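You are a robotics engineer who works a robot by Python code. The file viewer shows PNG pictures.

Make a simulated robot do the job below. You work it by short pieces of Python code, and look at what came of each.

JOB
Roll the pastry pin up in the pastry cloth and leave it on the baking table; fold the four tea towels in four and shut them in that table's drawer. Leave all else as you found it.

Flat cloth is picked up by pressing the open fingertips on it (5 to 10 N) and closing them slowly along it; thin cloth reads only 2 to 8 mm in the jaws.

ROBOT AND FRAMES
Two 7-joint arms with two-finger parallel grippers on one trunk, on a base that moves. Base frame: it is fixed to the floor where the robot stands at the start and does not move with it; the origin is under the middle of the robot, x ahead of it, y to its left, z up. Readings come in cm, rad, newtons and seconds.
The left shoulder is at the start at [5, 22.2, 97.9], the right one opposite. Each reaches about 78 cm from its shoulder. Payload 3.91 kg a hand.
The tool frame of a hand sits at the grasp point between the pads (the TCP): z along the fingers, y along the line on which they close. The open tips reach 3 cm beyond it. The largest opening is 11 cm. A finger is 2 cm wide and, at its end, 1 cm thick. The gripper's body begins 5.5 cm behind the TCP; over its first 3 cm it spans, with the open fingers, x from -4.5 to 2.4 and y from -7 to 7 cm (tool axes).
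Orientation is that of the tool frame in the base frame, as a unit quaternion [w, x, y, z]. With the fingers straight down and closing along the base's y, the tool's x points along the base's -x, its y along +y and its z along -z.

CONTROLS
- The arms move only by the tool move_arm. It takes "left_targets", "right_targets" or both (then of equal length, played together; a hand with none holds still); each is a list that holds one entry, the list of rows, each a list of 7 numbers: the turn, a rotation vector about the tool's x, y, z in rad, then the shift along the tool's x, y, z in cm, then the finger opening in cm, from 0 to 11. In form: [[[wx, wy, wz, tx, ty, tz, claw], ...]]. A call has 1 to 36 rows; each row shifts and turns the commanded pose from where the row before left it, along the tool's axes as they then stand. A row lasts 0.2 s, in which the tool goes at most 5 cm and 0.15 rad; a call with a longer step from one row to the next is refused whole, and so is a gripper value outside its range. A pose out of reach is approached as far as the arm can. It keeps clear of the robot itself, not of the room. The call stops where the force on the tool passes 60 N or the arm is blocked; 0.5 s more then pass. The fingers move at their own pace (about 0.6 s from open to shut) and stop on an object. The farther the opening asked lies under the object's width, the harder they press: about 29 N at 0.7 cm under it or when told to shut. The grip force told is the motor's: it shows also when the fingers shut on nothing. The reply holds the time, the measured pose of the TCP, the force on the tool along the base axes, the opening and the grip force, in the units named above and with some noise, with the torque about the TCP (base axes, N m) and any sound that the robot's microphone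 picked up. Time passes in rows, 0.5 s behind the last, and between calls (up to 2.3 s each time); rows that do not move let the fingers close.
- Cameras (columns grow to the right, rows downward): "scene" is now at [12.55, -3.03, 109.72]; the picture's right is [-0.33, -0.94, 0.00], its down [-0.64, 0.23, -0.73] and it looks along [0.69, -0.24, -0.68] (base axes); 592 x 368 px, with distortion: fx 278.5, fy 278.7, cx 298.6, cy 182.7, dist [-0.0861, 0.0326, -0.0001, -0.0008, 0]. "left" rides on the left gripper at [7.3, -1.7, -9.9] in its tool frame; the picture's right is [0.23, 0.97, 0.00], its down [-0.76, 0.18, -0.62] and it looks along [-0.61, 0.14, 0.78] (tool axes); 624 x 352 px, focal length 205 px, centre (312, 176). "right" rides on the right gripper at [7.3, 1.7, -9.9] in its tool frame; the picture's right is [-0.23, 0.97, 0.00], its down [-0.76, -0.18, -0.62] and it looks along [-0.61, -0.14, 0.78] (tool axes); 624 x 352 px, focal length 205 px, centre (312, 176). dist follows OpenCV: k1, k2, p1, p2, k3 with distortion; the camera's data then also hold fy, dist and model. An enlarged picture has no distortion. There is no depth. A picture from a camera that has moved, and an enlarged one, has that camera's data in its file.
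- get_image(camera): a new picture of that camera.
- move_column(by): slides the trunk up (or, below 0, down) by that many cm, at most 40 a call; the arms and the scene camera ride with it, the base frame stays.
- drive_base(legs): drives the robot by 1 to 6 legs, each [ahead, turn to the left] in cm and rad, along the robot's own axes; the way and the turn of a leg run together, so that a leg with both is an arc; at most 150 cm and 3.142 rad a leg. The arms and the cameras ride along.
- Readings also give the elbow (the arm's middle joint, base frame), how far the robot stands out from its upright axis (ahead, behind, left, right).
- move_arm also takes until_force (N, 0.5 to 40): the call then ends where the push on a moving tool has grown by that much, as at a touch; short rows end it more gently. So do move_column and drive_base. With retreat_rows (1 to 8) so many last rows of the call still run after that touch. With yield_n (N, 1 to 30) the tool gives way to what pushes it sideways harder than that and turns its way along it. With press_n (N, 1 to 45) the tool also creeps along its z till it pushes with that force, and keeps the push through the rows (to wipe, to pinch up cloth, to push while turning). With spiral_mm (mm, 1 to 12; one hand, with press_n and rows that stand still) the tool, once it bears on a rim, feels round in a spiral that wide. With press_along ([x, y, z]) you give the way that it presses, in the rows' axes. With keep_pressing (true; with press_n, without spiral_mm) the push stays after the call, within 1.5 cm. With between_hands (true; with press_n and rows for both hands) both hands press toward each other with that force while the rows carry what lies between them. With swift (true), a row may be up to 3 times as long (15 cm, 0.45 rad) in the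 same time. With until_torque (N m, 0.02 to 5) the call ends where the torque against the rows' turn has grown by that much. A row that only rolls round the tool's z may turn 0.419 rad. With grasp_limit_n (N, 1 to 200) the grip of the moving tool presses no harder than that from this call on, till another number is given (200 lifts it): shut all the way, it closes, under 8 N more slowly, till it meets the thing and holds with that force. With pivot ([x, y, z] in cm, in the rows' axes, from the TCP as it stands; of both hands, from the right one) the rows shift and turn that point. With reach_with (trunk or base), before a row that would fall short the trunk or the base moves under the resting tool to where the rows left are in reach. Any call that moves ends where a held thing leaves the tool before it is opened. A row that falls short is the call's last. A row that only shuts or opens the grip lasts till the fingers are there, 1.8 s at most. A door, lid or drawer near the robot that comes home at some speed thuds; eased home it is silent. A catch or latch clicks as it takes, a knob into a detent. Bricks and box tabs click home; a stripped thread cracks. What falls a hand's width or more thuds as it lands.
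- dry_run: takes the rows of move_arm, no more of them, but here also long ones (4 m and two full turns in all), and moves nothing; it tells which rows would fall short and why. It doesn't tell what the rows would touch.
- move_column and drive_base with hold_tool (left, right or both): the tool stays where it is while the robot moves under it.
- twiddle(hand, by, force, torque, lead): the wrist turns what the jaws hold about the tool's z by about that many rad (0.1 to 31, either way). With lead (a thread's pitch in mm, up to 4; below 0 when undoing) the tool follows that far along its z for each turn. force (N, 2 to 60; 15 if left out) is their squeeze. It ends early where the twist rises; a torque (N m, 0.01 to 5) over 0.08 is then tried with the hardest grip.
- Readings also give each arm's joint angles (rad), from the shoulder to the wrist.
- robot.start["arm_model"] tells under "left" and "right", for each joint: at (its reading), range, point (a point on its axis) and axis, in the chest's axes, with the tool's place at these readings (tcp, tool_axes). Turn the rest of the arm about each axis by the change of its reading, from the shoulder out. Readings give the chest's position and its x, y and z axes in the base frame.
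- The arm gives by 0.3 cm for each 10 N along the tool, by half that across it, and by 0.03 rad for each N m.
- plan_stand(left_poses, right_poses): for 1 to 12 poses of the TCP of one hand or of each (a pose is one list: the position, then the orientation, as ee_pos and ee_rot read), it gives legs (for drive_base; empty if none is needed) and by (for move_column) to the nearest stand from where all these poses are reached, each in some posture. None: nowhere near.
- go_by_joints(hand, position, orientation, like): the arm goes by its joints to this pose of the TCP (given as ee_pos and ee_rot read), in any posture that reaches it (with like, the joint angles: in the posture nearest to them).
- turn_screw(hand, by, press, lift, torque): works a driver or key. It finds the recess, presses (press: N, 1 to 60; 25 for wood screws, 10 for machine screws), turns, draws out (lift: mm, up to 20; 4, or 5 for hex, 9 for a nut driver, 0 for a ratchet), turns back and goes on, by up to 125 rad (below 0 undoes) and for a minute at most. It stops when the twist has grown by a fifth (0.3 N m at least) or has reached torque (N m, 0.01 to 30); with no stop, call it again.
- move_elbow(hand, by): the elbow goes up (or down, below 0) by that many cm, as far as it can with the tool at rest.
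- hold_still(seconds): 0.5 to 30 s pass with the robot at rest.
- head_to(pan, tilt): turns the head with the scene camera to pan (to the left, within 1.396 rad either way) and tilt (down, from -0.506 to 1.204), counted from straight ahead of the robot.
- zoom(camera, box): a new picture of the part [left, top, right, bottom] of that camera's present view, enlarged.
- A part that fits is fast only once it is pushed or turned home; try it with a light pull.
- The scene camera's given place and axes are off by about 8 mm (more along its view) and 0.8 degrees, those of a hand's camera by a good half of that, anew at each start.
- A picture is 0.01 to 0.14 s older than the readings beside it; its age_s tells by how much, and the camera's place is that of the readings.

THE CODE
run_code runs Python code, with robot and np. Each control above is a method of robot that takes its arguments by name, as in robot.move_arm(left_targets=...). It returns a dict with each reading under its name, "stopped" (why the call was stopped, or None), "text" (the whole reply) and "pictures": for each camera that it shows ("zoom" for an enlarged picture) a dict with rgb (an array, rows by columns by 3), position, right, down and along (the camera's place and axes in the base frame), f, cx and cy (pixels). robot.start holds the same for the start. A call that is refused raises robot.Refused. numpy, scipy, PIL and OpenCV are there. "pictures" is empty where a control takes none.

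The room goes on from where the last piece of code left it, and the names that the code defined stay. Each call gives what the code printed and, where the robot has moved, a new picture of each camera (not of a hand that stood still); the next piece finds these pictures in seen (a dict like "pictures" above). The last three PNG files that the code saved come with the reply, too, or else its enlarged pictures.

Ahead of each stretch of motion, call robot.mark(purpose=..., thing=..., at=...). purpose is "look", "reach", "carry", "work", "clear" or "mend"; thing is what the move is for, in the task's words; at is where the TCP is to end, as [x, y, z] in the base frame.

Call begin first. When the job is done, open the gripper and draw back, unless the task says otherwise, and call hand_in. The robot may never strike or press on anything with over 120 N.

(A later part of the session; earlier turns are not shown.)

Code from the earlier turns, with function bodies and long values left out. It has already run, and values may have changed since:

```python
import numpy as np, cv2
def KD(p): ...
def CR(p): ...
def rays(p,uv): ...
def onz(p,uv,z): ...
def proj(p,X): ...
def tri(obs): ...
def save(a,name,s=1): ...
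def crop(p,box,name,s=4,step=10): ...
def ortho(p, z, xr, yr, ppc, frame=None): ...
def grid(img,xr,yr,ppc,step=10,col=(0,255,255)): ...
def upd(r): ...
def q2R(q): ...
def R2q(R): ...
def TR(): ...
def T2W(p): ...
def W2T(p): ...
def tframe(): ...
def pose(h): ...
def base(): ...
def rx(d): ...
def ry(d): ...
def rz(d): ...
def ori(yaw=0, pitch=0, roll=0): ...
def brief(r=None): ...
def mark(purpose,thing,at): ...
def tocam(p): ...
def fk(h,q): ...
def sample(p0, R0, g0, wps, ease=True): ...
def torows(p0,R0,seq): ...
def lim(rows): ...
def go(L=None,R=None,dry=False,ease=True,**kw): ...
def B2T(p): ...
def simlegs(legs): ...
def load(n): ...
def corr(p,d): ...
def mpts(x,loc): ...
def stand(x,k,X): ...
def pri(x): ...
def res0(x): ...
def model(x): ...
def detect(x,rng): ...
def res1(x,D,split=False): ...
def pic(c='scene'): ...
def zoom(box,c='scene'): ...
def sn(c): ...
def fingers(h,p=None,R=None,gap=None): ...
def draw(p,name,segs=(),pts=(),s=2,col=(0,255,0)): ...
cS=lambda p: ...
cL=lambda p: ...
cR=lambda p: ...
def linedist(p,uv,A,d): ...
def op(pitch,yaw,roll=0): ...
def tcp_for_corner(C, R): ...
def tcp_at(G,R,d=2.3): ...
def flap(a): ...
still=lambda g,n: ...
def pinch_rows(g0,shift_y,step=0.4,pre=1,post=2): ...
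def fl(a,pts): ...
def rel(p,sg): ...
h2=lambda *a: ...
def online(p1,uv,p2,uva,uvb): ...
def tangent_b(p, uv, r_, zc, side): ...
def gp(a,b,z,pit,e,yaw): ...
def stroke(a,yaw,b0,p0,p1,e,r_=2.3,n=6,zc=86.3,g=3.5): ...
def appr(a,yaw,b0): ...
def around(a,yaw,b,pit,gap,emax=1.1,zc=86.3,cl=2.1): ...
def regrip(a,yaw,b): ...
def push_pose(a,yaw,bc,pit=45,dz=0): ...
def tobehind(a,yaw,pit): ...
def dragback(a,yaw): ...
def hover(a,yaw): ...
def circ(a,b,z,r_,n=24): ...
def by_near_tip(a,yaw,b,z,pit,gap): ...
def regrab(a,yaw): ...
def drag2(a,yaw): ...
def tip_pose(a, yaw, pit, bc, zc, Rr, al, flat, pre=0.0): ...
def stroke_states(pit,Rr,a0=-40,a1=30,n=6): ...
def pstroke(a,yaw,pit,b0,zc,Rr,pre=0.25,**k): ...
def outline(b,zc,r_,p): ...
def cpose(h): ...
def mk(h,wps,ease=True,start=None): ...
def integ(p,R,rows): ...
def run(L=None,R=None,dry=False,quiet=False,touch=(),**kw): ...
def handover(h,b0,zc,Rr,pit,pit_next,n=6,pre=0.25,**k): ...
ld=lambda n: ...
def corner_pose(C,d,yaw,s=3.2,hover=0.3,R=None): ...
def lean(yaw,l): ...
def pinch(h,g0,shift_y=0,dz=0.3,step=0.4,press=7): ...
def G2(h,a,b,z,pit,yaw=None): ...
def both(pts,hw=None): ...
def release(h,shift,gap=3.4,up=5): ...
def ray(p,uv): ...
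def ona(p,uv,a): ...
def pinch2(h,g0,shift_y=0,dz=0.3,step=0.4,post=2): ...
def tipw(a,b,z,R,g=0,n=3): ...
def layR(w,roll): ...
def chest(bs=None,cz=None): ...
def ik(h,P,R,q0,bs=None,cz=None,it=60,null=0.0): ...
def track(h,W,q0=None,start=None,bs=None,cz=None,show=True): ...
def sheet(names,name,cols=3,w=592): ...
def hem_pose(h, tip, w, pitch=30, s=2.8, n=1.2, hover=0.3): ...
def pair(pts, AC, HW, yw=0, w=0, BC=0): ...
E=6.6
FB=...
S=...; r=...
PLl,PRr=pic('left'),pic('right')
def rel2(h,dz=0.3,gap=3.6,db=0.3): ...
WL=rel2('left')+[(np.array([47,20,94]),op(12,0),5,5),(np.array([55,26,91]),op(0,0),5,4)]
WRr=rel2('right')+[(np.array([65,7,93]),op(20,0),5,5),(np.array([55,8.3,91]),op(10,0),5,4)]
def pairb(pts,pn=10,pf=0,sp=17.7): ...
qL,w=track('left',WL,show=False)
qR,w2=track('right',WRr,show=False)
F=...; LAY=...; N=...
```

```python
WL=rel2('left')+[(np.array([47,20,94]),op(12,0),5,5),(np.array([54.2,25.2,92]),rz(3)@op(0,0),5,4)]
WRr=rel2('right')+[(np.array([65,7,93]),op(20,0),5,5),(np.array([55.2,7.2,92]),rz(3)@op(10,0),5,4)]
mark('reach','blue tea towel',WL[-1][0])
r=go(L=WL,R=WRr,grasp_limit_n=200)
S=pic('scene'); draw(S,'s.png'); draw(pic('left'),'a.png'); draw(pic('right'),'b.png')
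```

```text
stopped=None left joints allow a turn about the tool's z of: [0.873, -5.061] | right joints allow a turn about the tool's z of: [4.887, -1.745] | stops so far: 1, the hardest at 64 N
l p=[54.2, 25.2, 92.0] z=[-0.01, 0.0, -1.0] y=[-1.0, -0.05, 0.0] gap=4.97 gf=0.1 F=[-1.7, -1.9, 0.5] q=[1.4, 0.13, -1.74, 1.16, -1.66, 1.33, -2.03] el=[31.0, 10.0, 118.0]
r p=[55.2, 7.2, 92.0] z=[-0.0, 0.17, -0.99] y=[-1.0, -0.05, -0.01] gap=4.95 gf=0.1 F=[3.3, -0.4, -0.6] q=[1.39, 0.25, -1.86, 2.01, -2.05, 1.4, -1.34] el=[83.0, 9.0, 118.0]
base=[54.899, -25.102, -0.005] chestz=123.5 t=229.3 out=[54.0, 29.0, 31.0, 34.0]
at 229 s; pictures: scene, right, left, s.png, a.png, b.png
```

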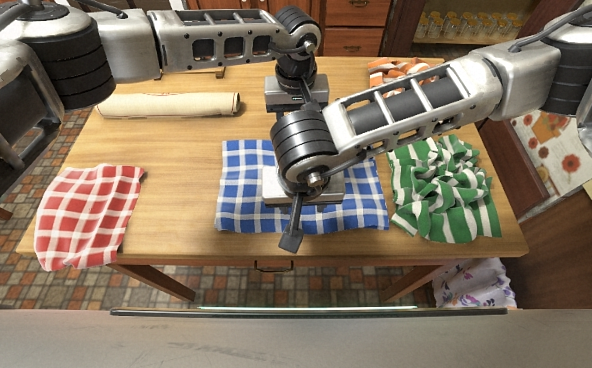

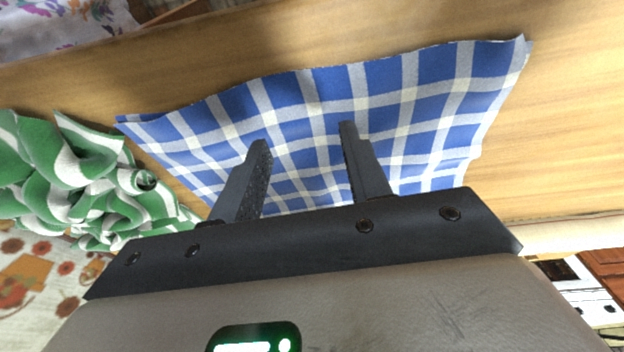

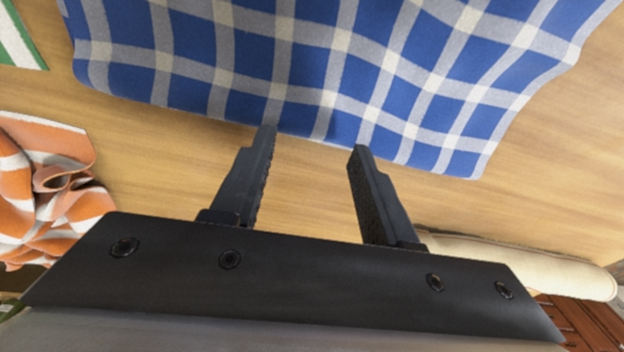

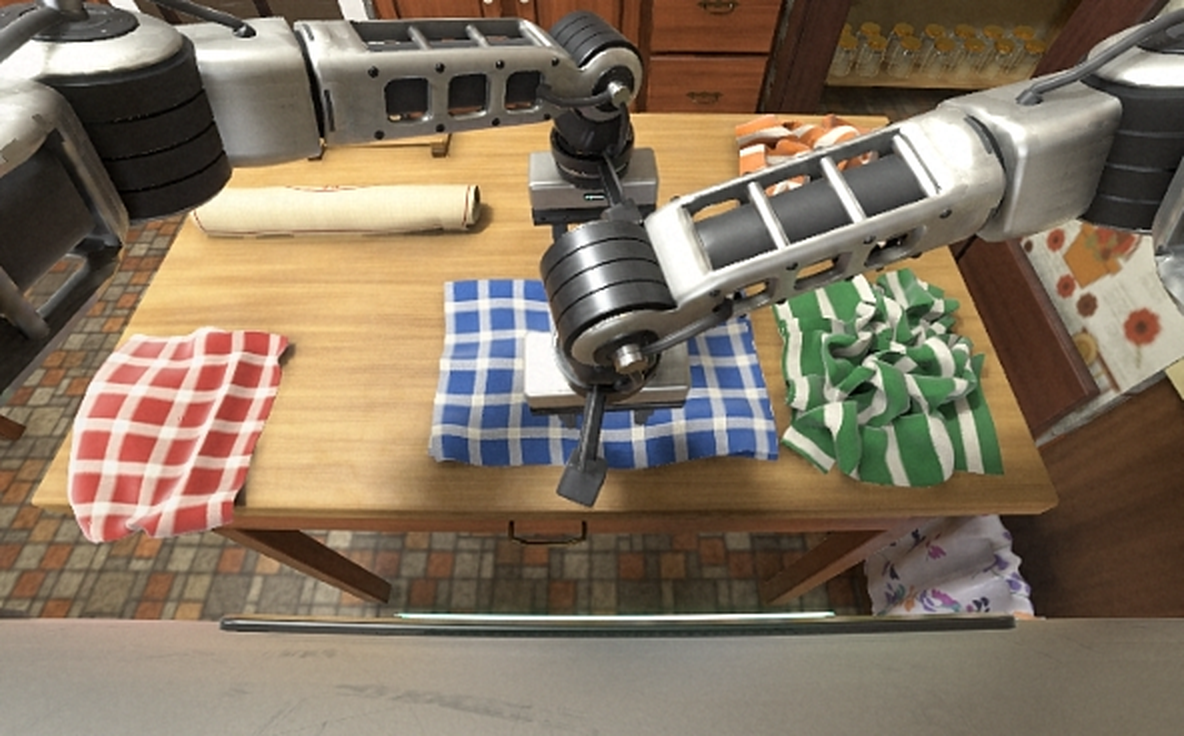

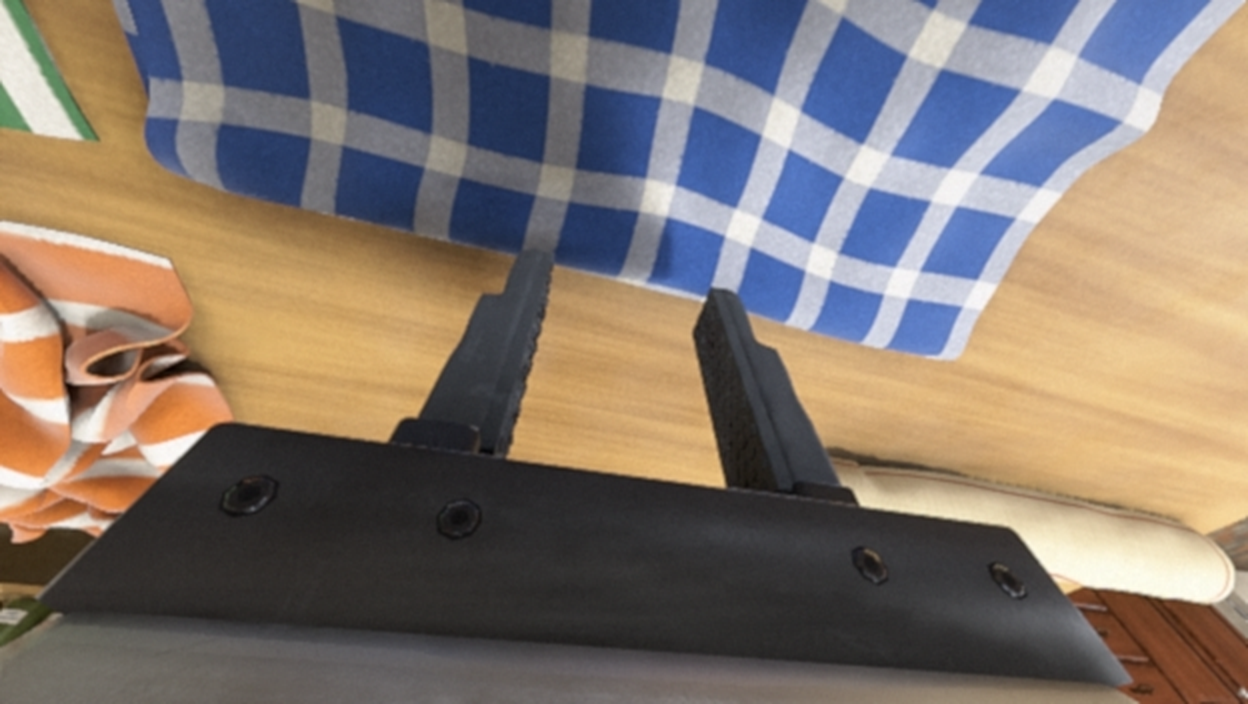

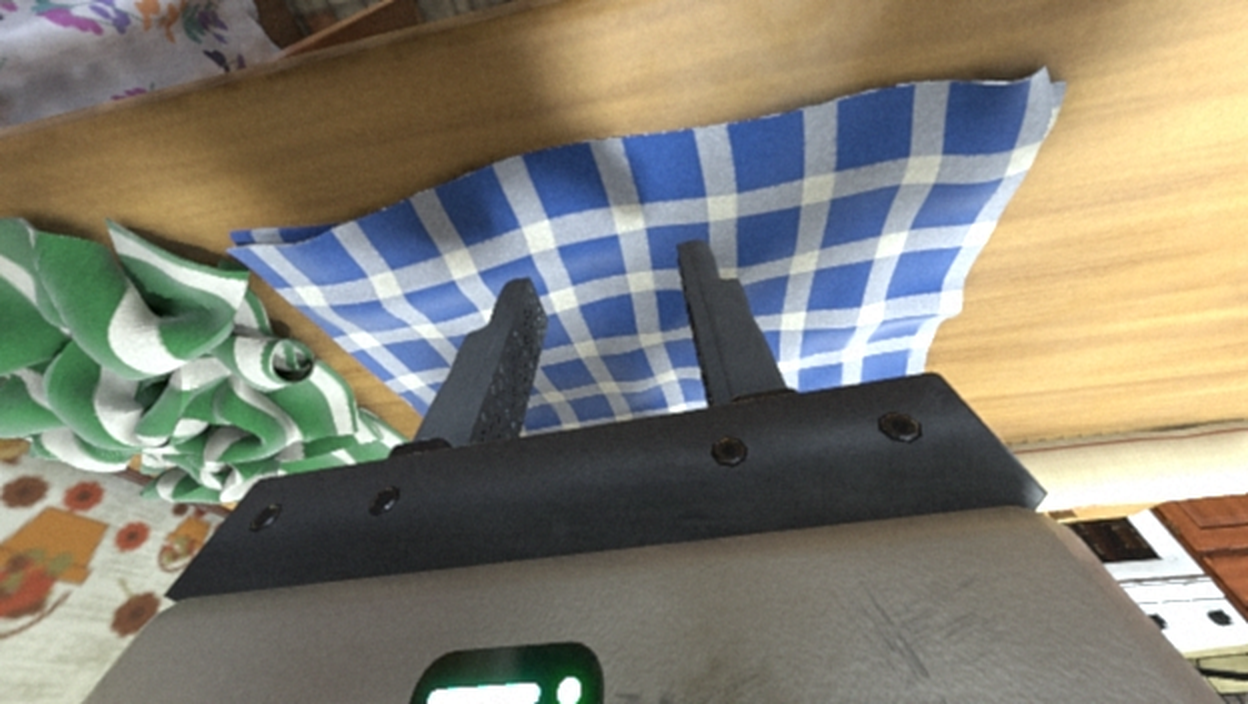

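```python
PLl,PRr=pic('left'),pic('right')
print('near',[np.round(onz(PRr,h2(*u),84.3),1) for u in((230,240),(1058,78),(607,140),(640,218))])
for z in (84.8,85.5): print('far',[np.round(onz(PLl,h2(*u),z),1) for u in((150,160),(958,358),(636,282),(655,200))])
print(tri([(PLl,h2(958,358)),(S,h2(445,283))]))
```

```text
near [array([71.4,  5.5, 84.3]), array([38.6,  5.8, 84.3]), array([54.5,  4.7, 84.3]), array([53.7,  8.1, 84.3])]
far [array([71.4, 27. , 84.8]), array([36.2, 26.6, 84.8]), array([53.2, 26.9, 84.8]), array([53.5, 23.3, 84.8])]
far [array([70.7, 26.6, 85.5]), array([37. , 26.2, 85.5]), array([53.3, 26.5, 85.5]), array([53.6, 23.1, 85.5])]
(array([37.26104608, 26.15731148, 85.66701282]), [0.0, 0.0])
at 229 s; pictures: none, as the robot has not moved
```

```python
RF=rz(3)@op(0,0); RN=rz(3)@op(10,0)
pF=np.array([53.9,24.7,87.5]); pN=tcp_for_corner((54.7,7.1,84.5),RN)
mark('reach','blue tea towel',pF)
r=go(L=[(pF,RF,4.6,4)],R=[(pN,RN,4.6,4)],quiet=True)
def pinch3(h,g0,dz=0.35,step=0.45):
    R=pose(h)[1]; dn=R.T@np.array([0,0,-1.])
    gs=list(np.linspace(g0,0.75,int(round((g0-0.75)/step))+1))[1:]+[0,0]
    return [[0,0,0,*[float(v) for v in dn*dz],g0]]+still(g0,1)+[[0,0,0,0,0,0,float(round(g,2))] for g in gs],[float(v) for v in dn]
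mark('work','blue tea towel',pF)
rl,_=pinch3('left',4.6); rr,_=pinch3('right',4.6)
r=run(L=rl,R=rr,press_n=7)
draw(pic('left'),'a.png'); draw(pic('right'),'b.png')
```

```text
stopped=None left joints allow a turn about the tool's z of: [0.873, -5.061] | right joints allow a turn about the tool's z of: [5.061, -2.094] | stops so far: 1, the hardest at 64 N
l p=[53.9, 24.7, 87.2] z=[0.01, -0.0, -1.0] y=[-1.0, -0.05, -0.01] gap=0.22 gf=26.9 F=[-1.6, -1.4, 7.3] q=[1.31, 0.11, -1.77, 1.09, -1.7, 1.25, -2.06] el=[31.0, 9.0, 115.0]
r p=[54.7, 7.5, 87.4] z=[-0.02, 0.18, -0.98] y=[-1.0, -0.06, 0.01] gap=0.22 gf=23.4 F=[1.7, -2.0, 6.9] q=[1.3, 0.22, -1.93, 1.91, -2.15, 1.31, -1.36] el=[82.0, 8.0, 115.0]
base=[54.899, -25.102, -0.005] chestz=123.5 t=234.1 out=[54.0, 29.0, 30.0, 33.0]
at 234 s; pictures: scene, right, left, a.png, b.png
```

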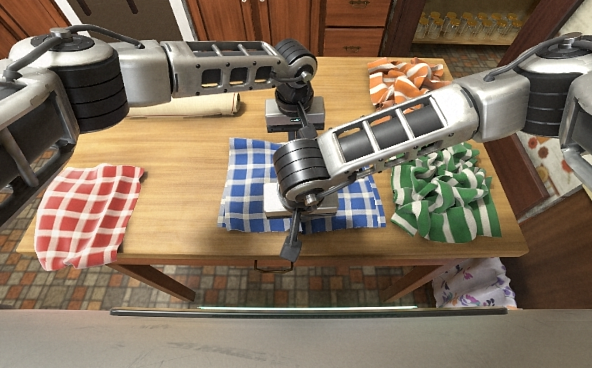

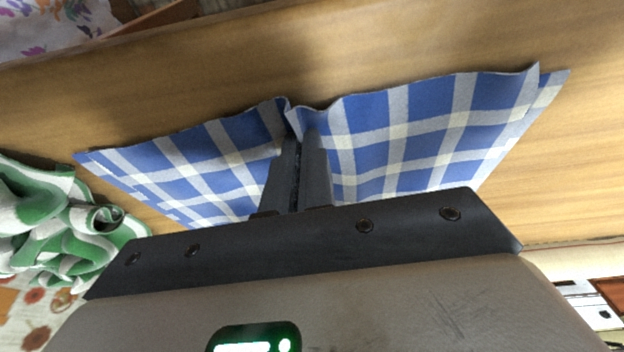

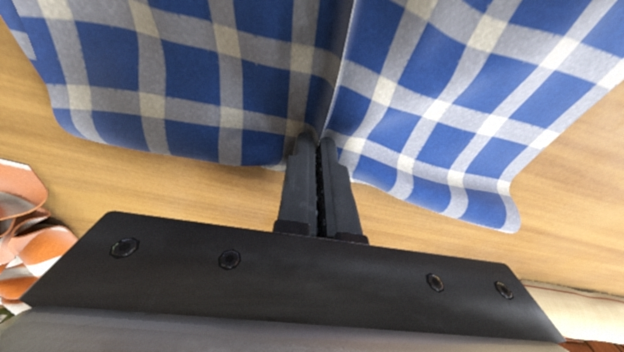

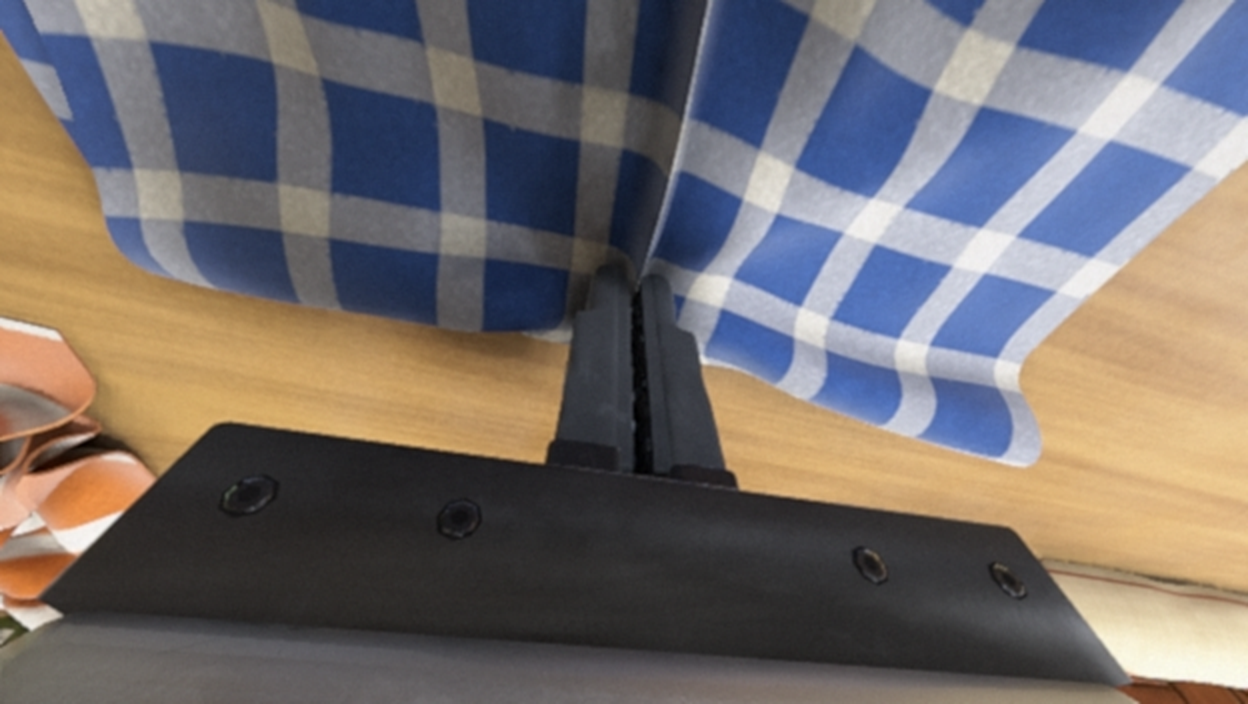

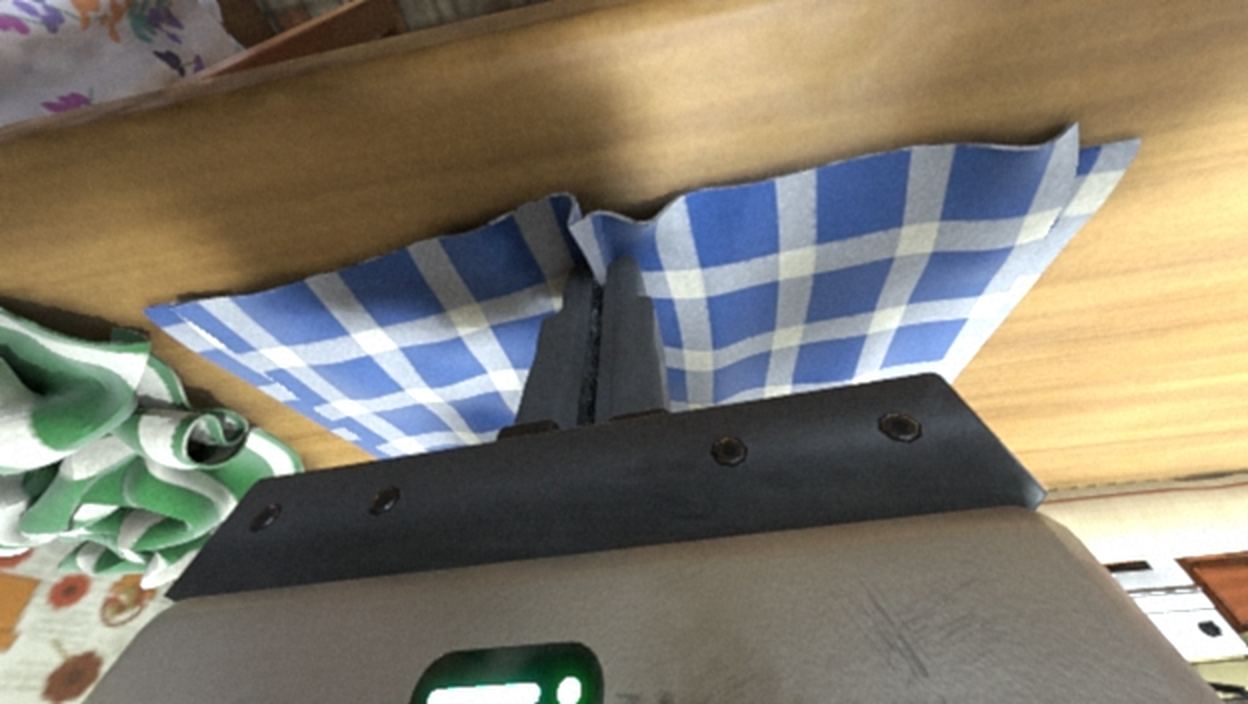

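```python
pl,Rl=pose('left'); pr,Rr_=pose('right')
mark('mend','blue tea towel',pr)
WL=[(pl,Rl,0,4),(pl+[0,-0.5,4.5],Rl,0,4)]
WRr=[(pr+[0,0,-0.05],Rr_,4.6,4),(pr+[0,0.5,1.2],Rr_,7,4)]
r=go(L=WL,R=WRr)
draw(pic('left'),'a.png'); draw(pic('right'),'b.png'); draw(zoom([200,110,400,250]),'c.png')
```

```text
stopped=None left joints allow a turn about the tool's z of: [0.873, -5.061] | right joints allow a turn about the tool's z of: [5.061, -1.92] | stops so far: 1, the hardest at 64 N
l p=[53.8, 24.3, 91.4] z=[0.0, -0.0, -1.0] y=[-1.0, -0.05, -0.0] gap=0.22 gf=26.6 F=[-2.4, -0.8, -1.3] q=[1.39, 0.16, -1.74, 1.21, -1.67, 1.32, -2.01] el=[30.0, 9.0, 118.0]
r p=[54.7, 8.1, 88.4] z=[-0.01, 0.17, -0.98] y=[-1.0, -0.06, 0.0] gap=6.95 gf=0.1 F=[2.2, -2.0, -1.4] q=[1.32, 0.23, -1.91, 1.92, -2.12, 1.32, -1.37] el=[82.0, 9.0, 116.0]
base=[54.899, -25.102, -0.005] chestz=123.5 t=237.0 out=[54.0, 29.0, 32.0, 33.0]
at 237 s; pictures: scene, right, left, a.png, b.png, c.png
```

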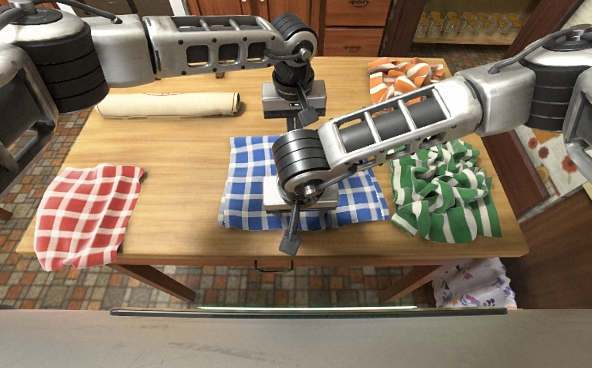

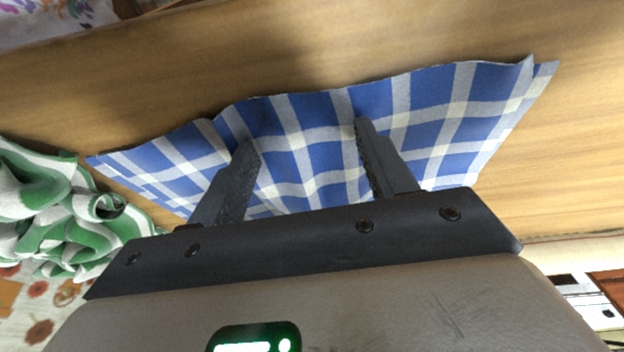

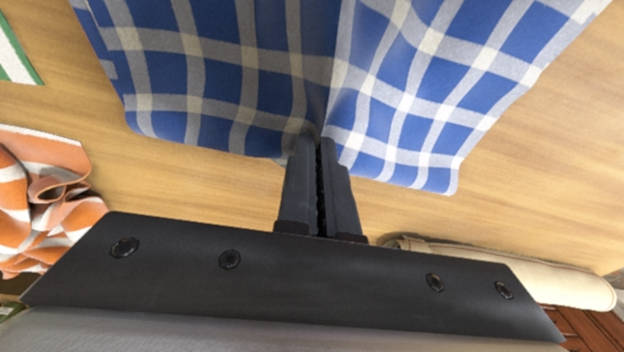

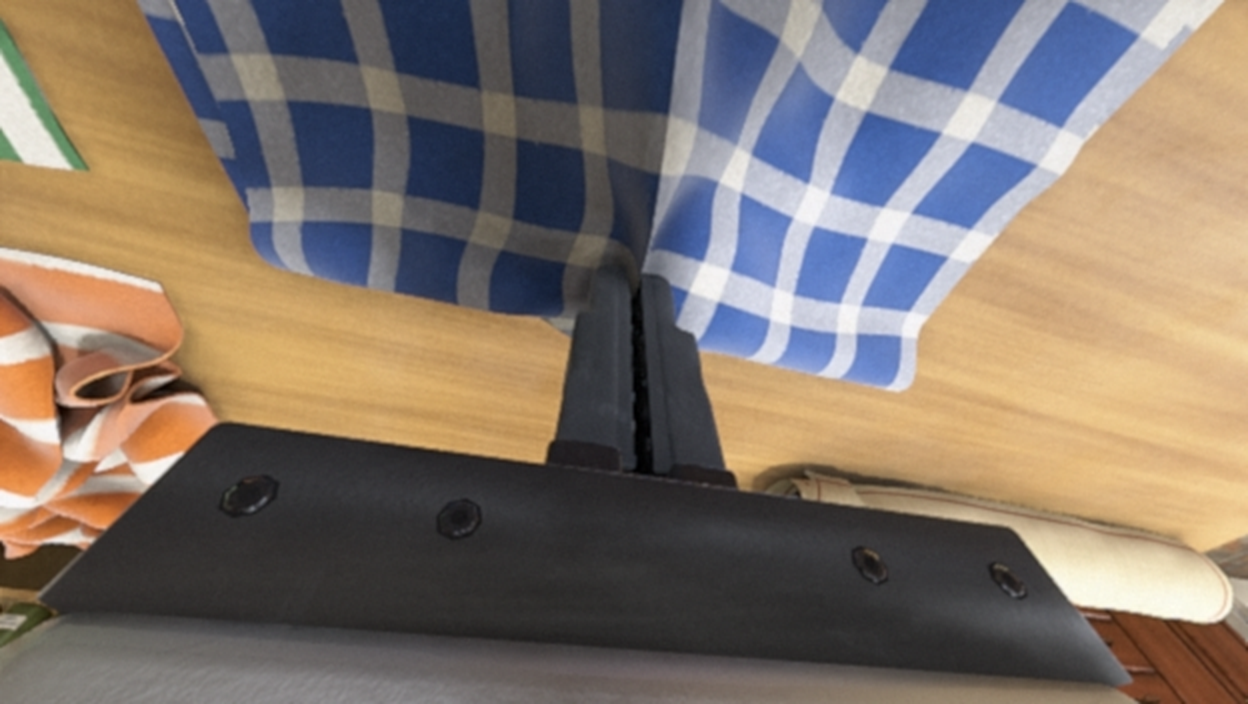

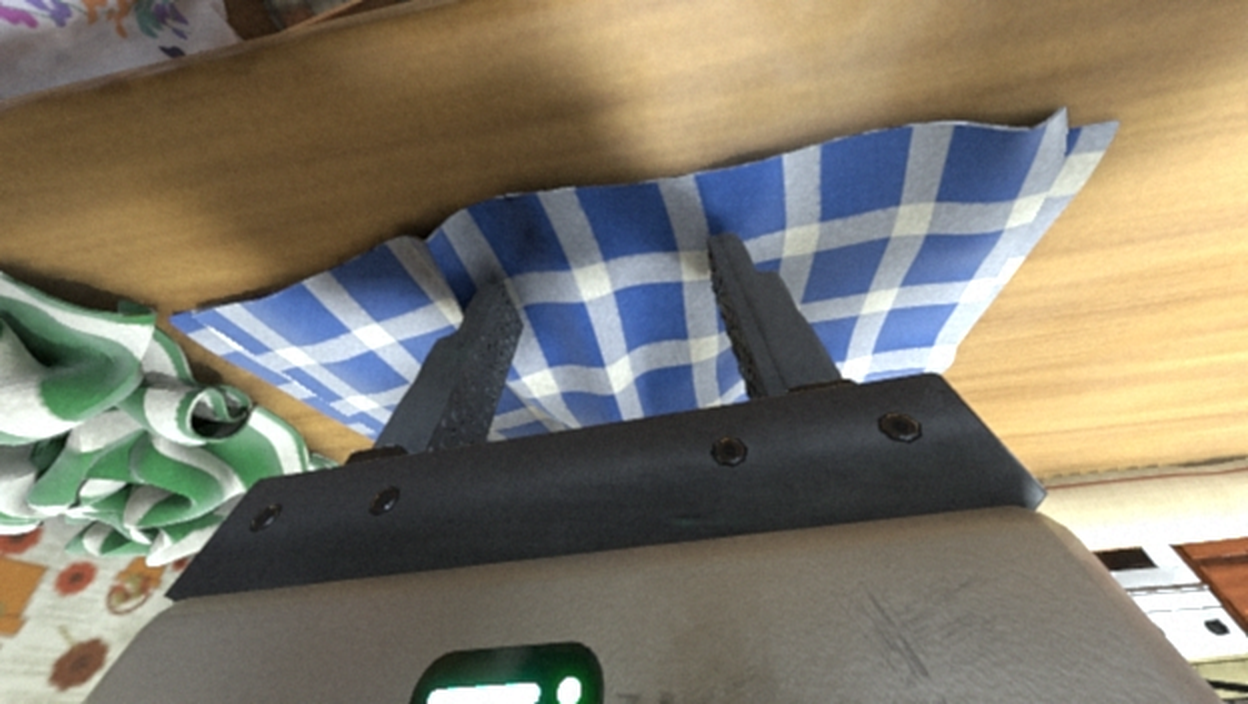

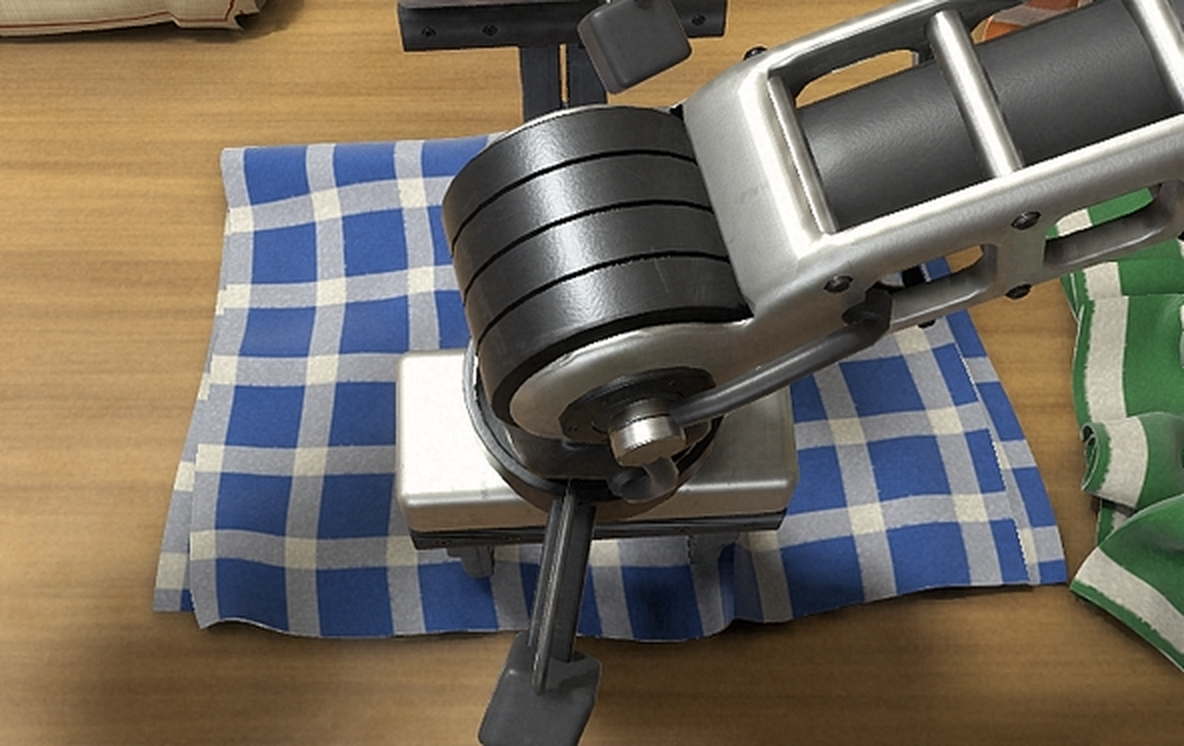

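```python
RN=rz(3)@op(20,0)
WL=[(np.array([54.2,23.0,97.5]),Rl,0,5)]
WRr=[(tcp_for_corner((54.9,8.0,87.2),RN),RN,8,5)]
r=go(L=WL,R=WRr,dry=True)
if 'every row is in reach' in r['text']:
    mark('mend','blue tea towel',WL[0][0])
    r=go(L=WL,R=WRr)
    draw(pic('left'),'a.png'); draw(pic('right'),'b.png'); draw(zoom([200,110,400,250]),'c.png')
```

```text
[(5, 1.58, 0.001), (5, 0.51, 0.044)]
every row is in reach
stopped=None left joints allow a turn about the tool's z of: [1.047, -4.887] | right joints allow a turn about the tool's z of: [4.887, -2.269] | stops so far: 1, the hardest at 64 N
l p=[54.3, 22.9, 97.5] z=[0.0, 0.0, -1.0] y=[-1.0, -0.05, -0.0] gap=0.22 gf=26.8 F=[-1.1, -2.1, 0.1] q=[1.49, 0.2, -1.69, 1.36, -1.62, 1.42, -1.92] el=[29.0, 10.0, 121.0]
r p=[54.9, 7.9, 90.4] z=[-0.02, 0.34, -0.94] y=[-1.0, -0.05, 0.0] gap=8.05 gf=0.0 F=[0.6, -0.6, -0.7] q=[1.36, 0.22, -1.95, 2.04, -2.3, 1.42, -1.21] el=[82.0, 9.0, 117.0]
base=[54.899, -25.102, -0.005] chestz=123.5 t=238.8 out=[52.0, 29.0, 32.0, 33.0]
at 239 s; pictures: scene, right, left, a.png, b.png, c.png
```

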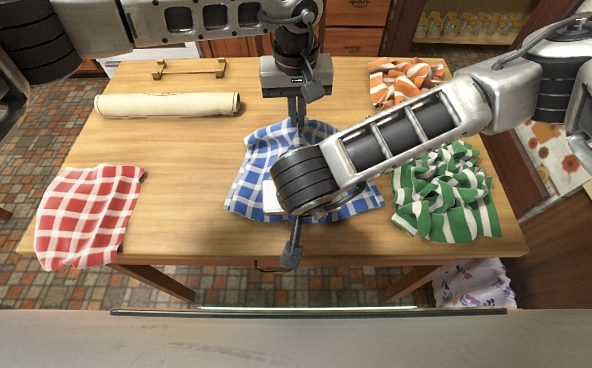

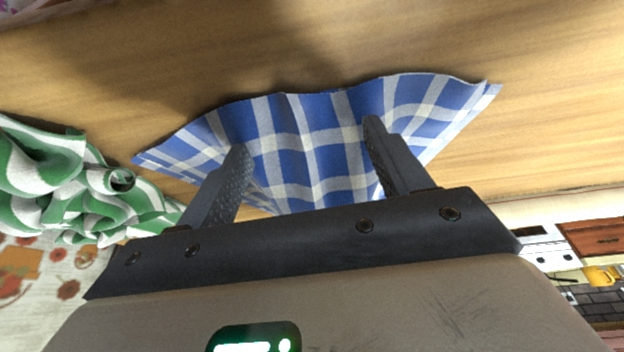

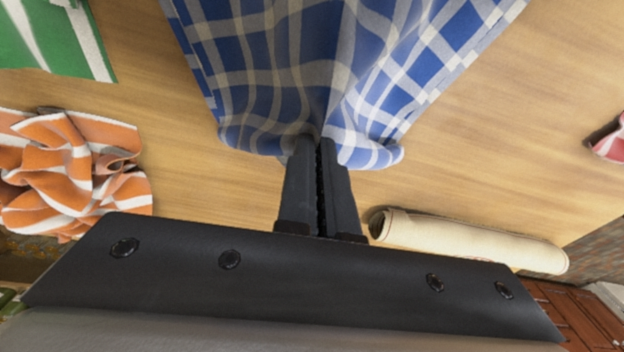

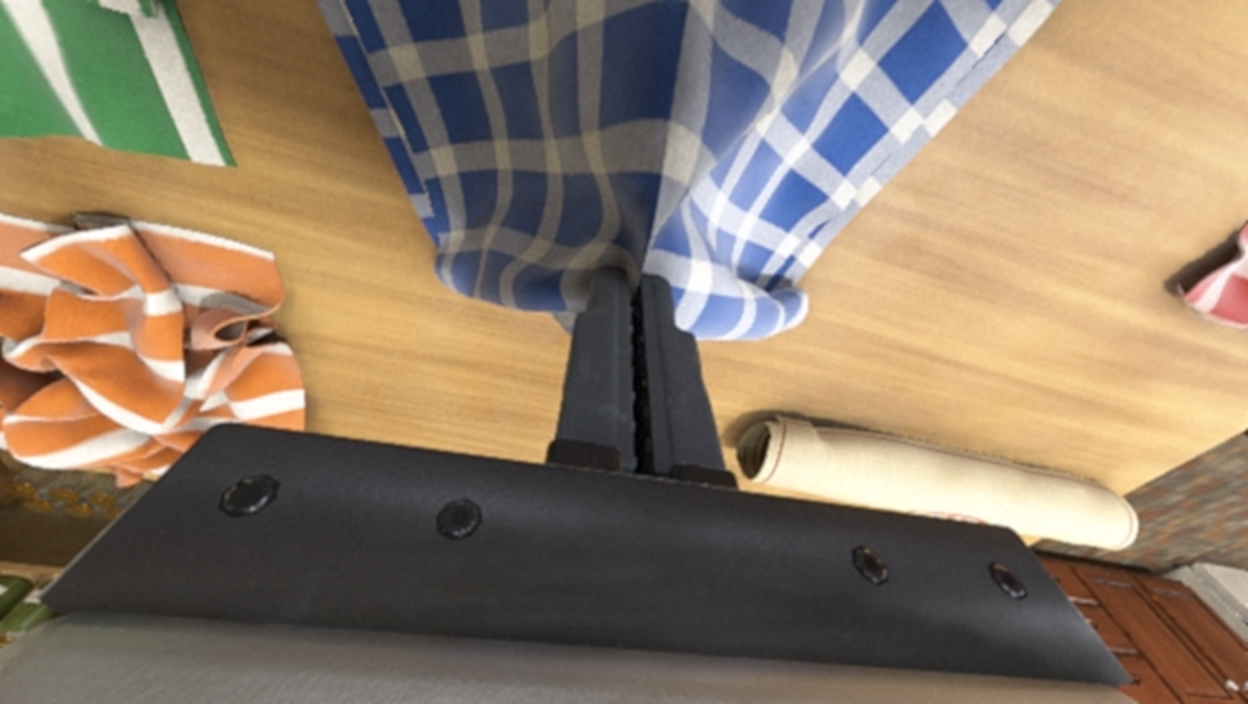

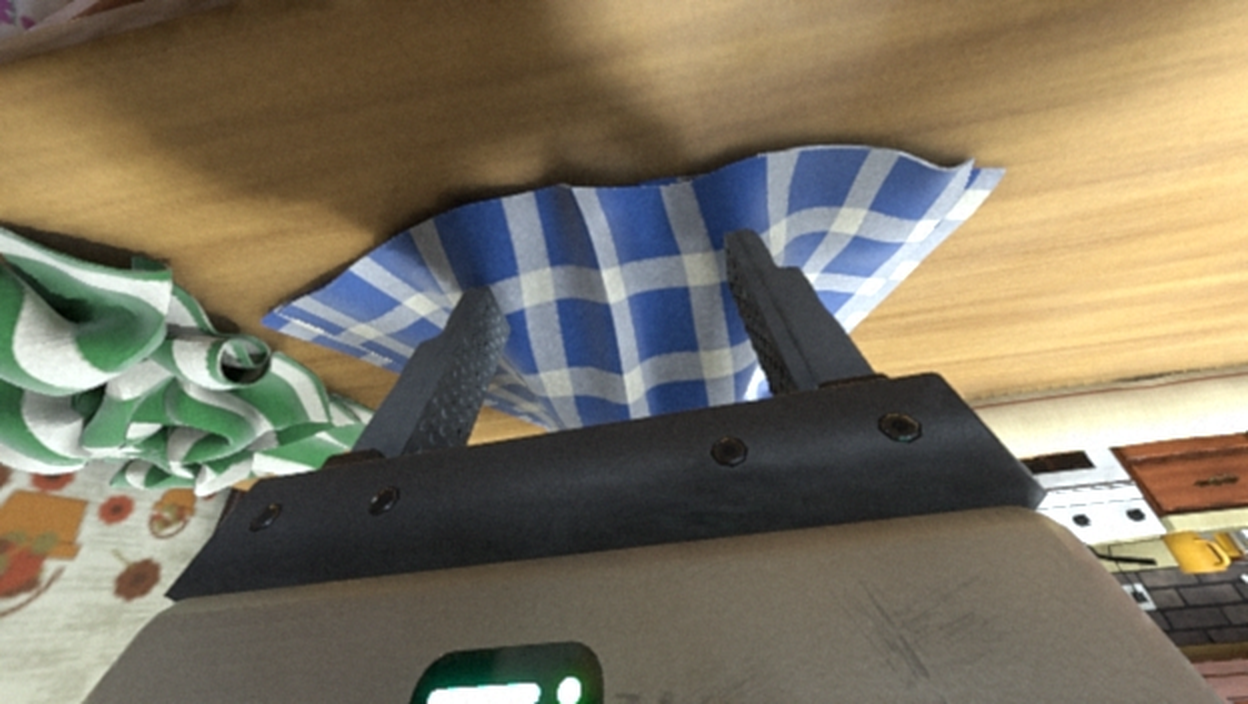

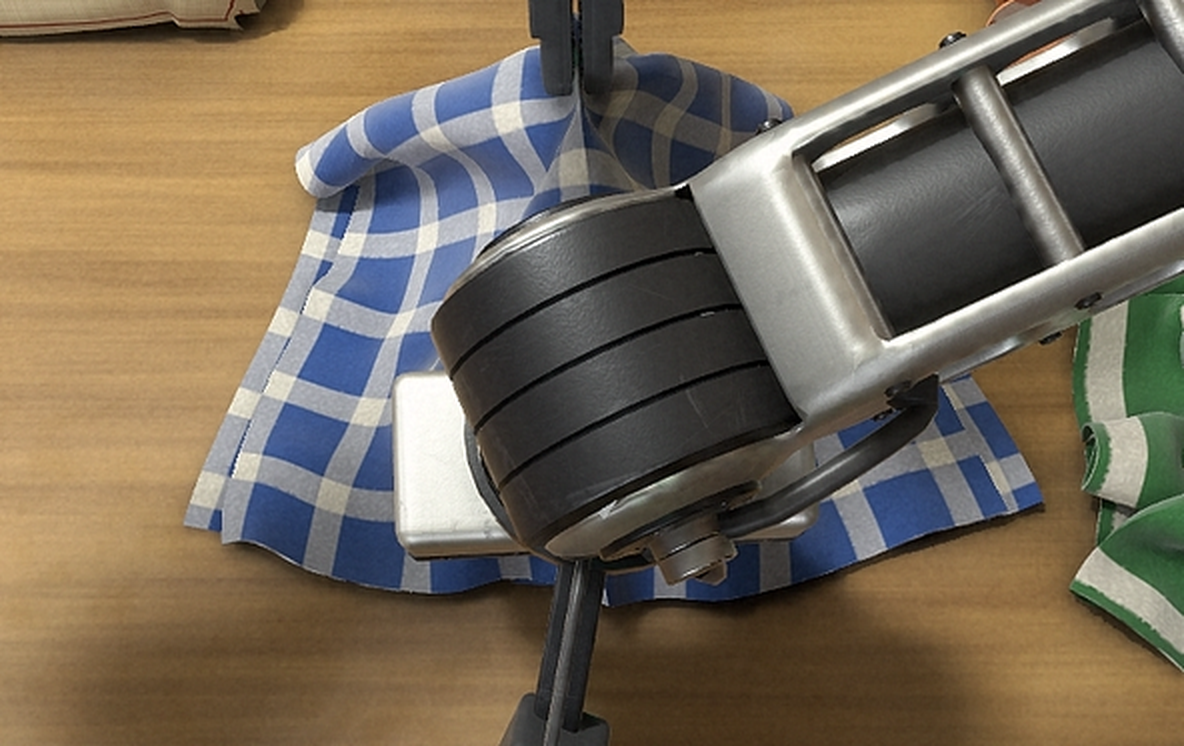

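```python
PRr=pic('right'); Zc=zoom([200,110,400,250])
print([np.round(onz(PRr,h2(*u),84.5),1) for u in((262,320),(1005,168),(583,186),(680,180),(612,283))])
print(tri([(PRr,h2(262,320)),(Zc,h2(1043,508))]),tri([(PRr,h2(1005,168)),(Zc,h2(185,525))]),tri([(PRr,h2(680,180)),(Zc,h2(515,580))]))
draw(zoom([230,60,400,160],'right'),'a.png')
```

```text
[array([71.3, 10.5, 84.5]), array([39.7,  9.7, 84.5]), array([55.1,  6.9, 84.5]), array([51.7,  7.5, 84.5]), array([55.1, 12.2, 84.5])]
(array([71.60760217, 10.62652394, 84.30761318]), [0.09, 0.09]) (array([39.30637966, 10.0727706 , 84.09145396]), [0.03, 0.03]) (array([51.7550641 ,  7.74445391, 84.14808747]), [0.08, 0.08])
at 239 s; pictures: a.png
```

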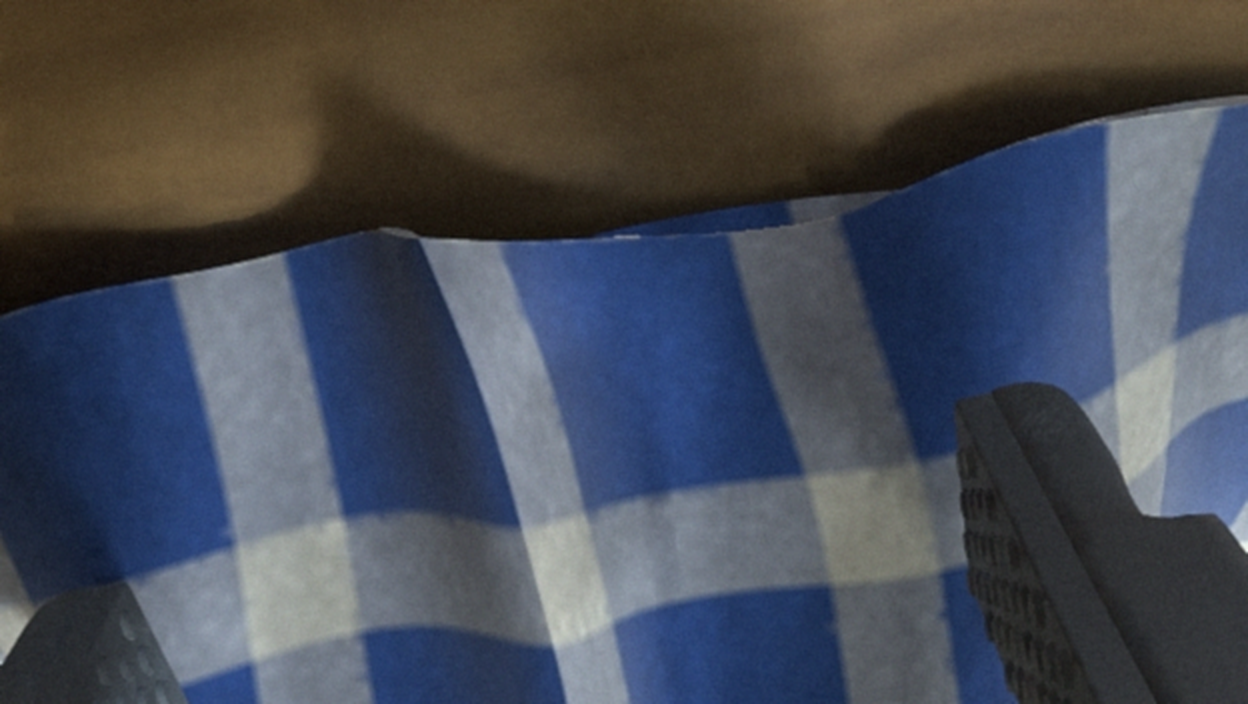

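```python
RN=rz(1)@op(18,0); pN=tcp_for_corner((55.5,9.9,84.5),RN)
mark('mend','blue tea towel',pN)
r=go(R=[(pN,RN,7,4)],quiet=True)
rr,dn=pinch3('right',7,step=0.4)
r=run(R=rr,press_n=9,press_along=dn)
draw(pic('right'),'b.png'); draw(zoom([200,110,400,250]),'c.png')
```

```text
stopped=None right joints allow a turn about the tool's z of: [4.887, -2.269] | stops so far: 1, the hardest at 64 N
l p=[54.3, 22.9, 97.5] z=[0.0, 0.01, -1.0] y=[-1.0, -0.05, -0.0] gap=0.22 gf=27.3 F=[-1.2, -2.3, 0.0] q=[1.49, 0.2, -1.69, 1.36, -1.62, 1.42, -1.92] el=[29.0, 10.0, 121.0]
r p=[55.5, 9.9, 87.6] z=[-0.01, 0.31, -0.95] y=[-1.0, -0.02, 0.01] gap=0.53 gf=28.9 F=[0.7, -1.5, 8.7] q=[1.32, 0.23, -1.96, 1.92, -2.3, 1.33, -1.26] el=[82.0, 9.0, 116.0]
base=[54.899, -25.102, -0.005] chestz=123.5 t=247.4 out=[52.0, 29.0, 32.0, 33.0]
at 247 s; pictures: scene, right, b.png, c.png
```

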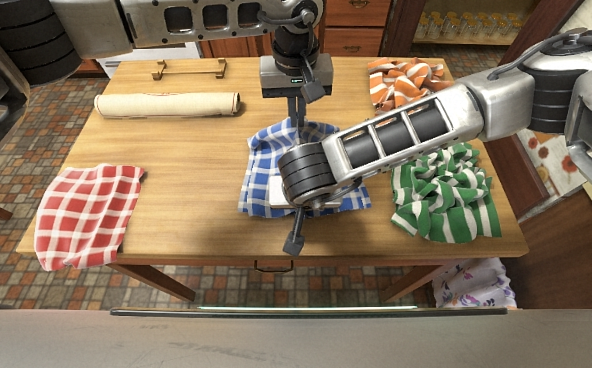

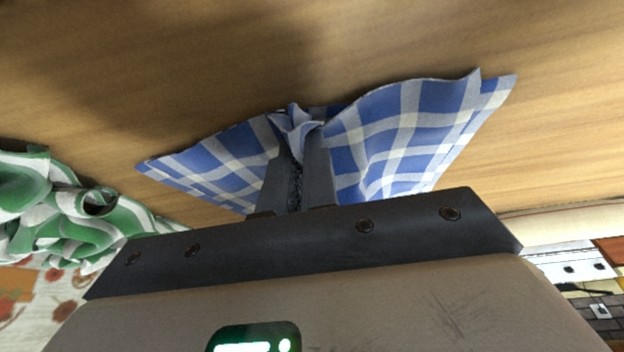

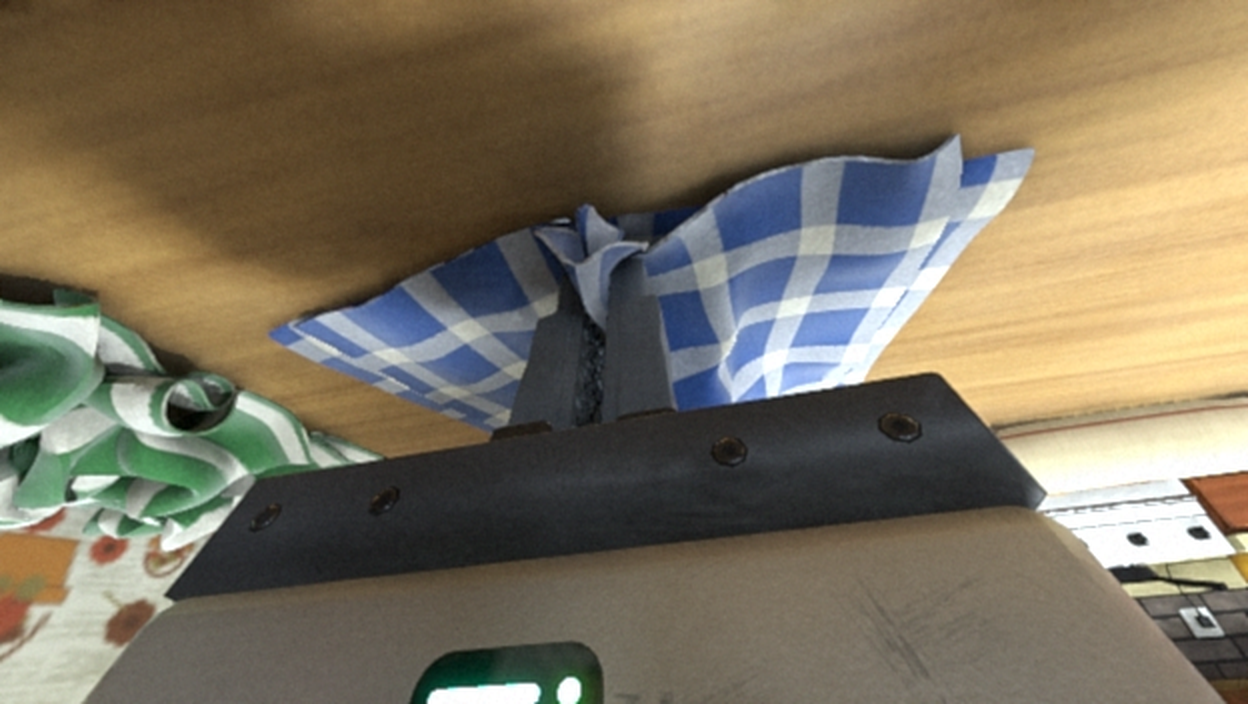

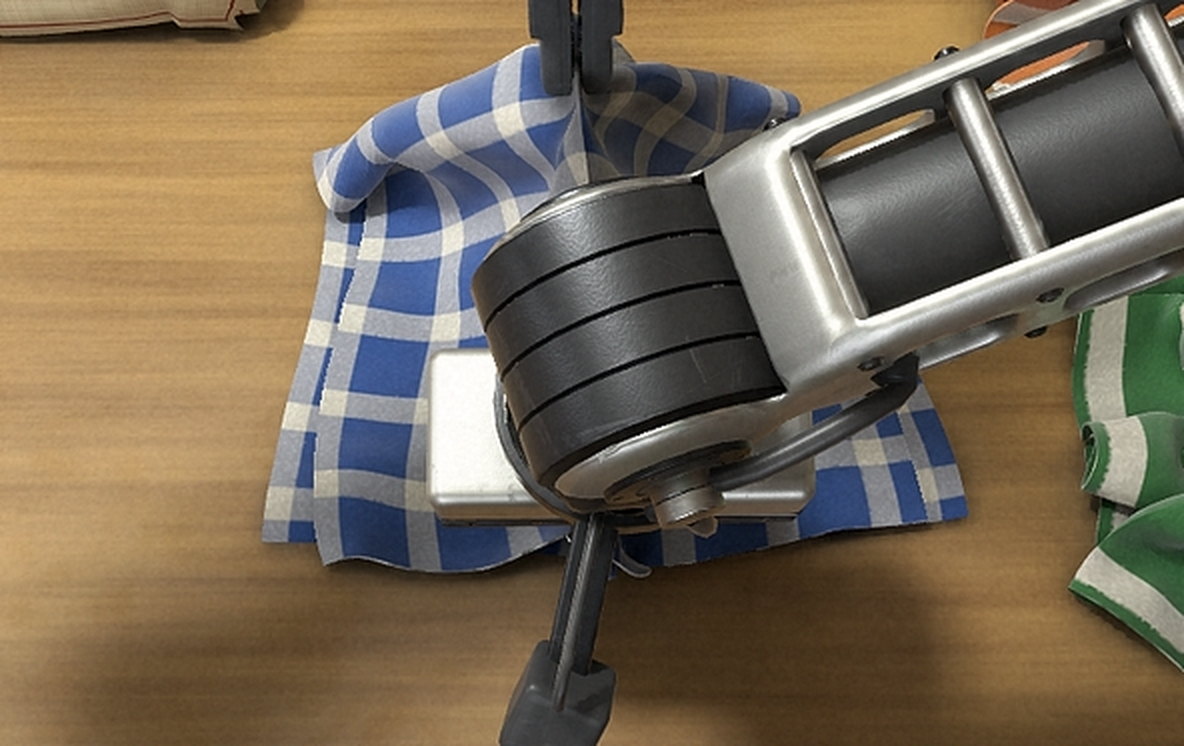

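```python
def pairb(pts,pn=14,pf=0,sp=16.9,dn=1.0,w=0):
    N=[];F=[]
    for a,b,z,roll,n in pts:
        for W,bb,pp,dd in((N,0,pn,dn),(F,sp,pf,0)):
            R=rz(w)@ry(roll)@op(pp,0); W.append((np.array([a,b,z])+rz(w)@np.array([0,bb,0])-R[:,2]*(3-dd),R,0,n))
    return F,N
LAY=[(54.5,6.5,96,3,5),(48,4.5,102.5,18,4),(34,2,103,38,4),(24.5,1.4,102.5,47,4)]
F,N=pairb(LAY)
print(track('left',F,show=False)[1],track('right',N,show=False)[1])
r=go(L=F,R=N,dry=True)
LAY2=[(26.5,1.4,98.5,47,2),(32.5,1.4,92,46,3),(37.5,1.4,87.3,45,3),(39.3,1.4,86.0,45,2)]
F2,N2=pairb(LAY2)
r=go(L=F+F2,R=N+N2,dry=True)
```

```text
1.8886090569072388e-06 1.6835457546476276e-07
[(17, 3.77, 0.098), (17, 3.85, 0.098)]
every row is in reach
[(27, 3.77, 0.098), (27, 3.85, 0.098)]
right hand would fall short: row 25, 26 (row 25: joint 5 at its end (1 is at the shoulder); short by 0.7 cm and 0.0 rad; another posture of the arm reaches the last pose; with reach_with the robot looks for a place from which the rows are in reach)
at 247 s; pictures: scene
```

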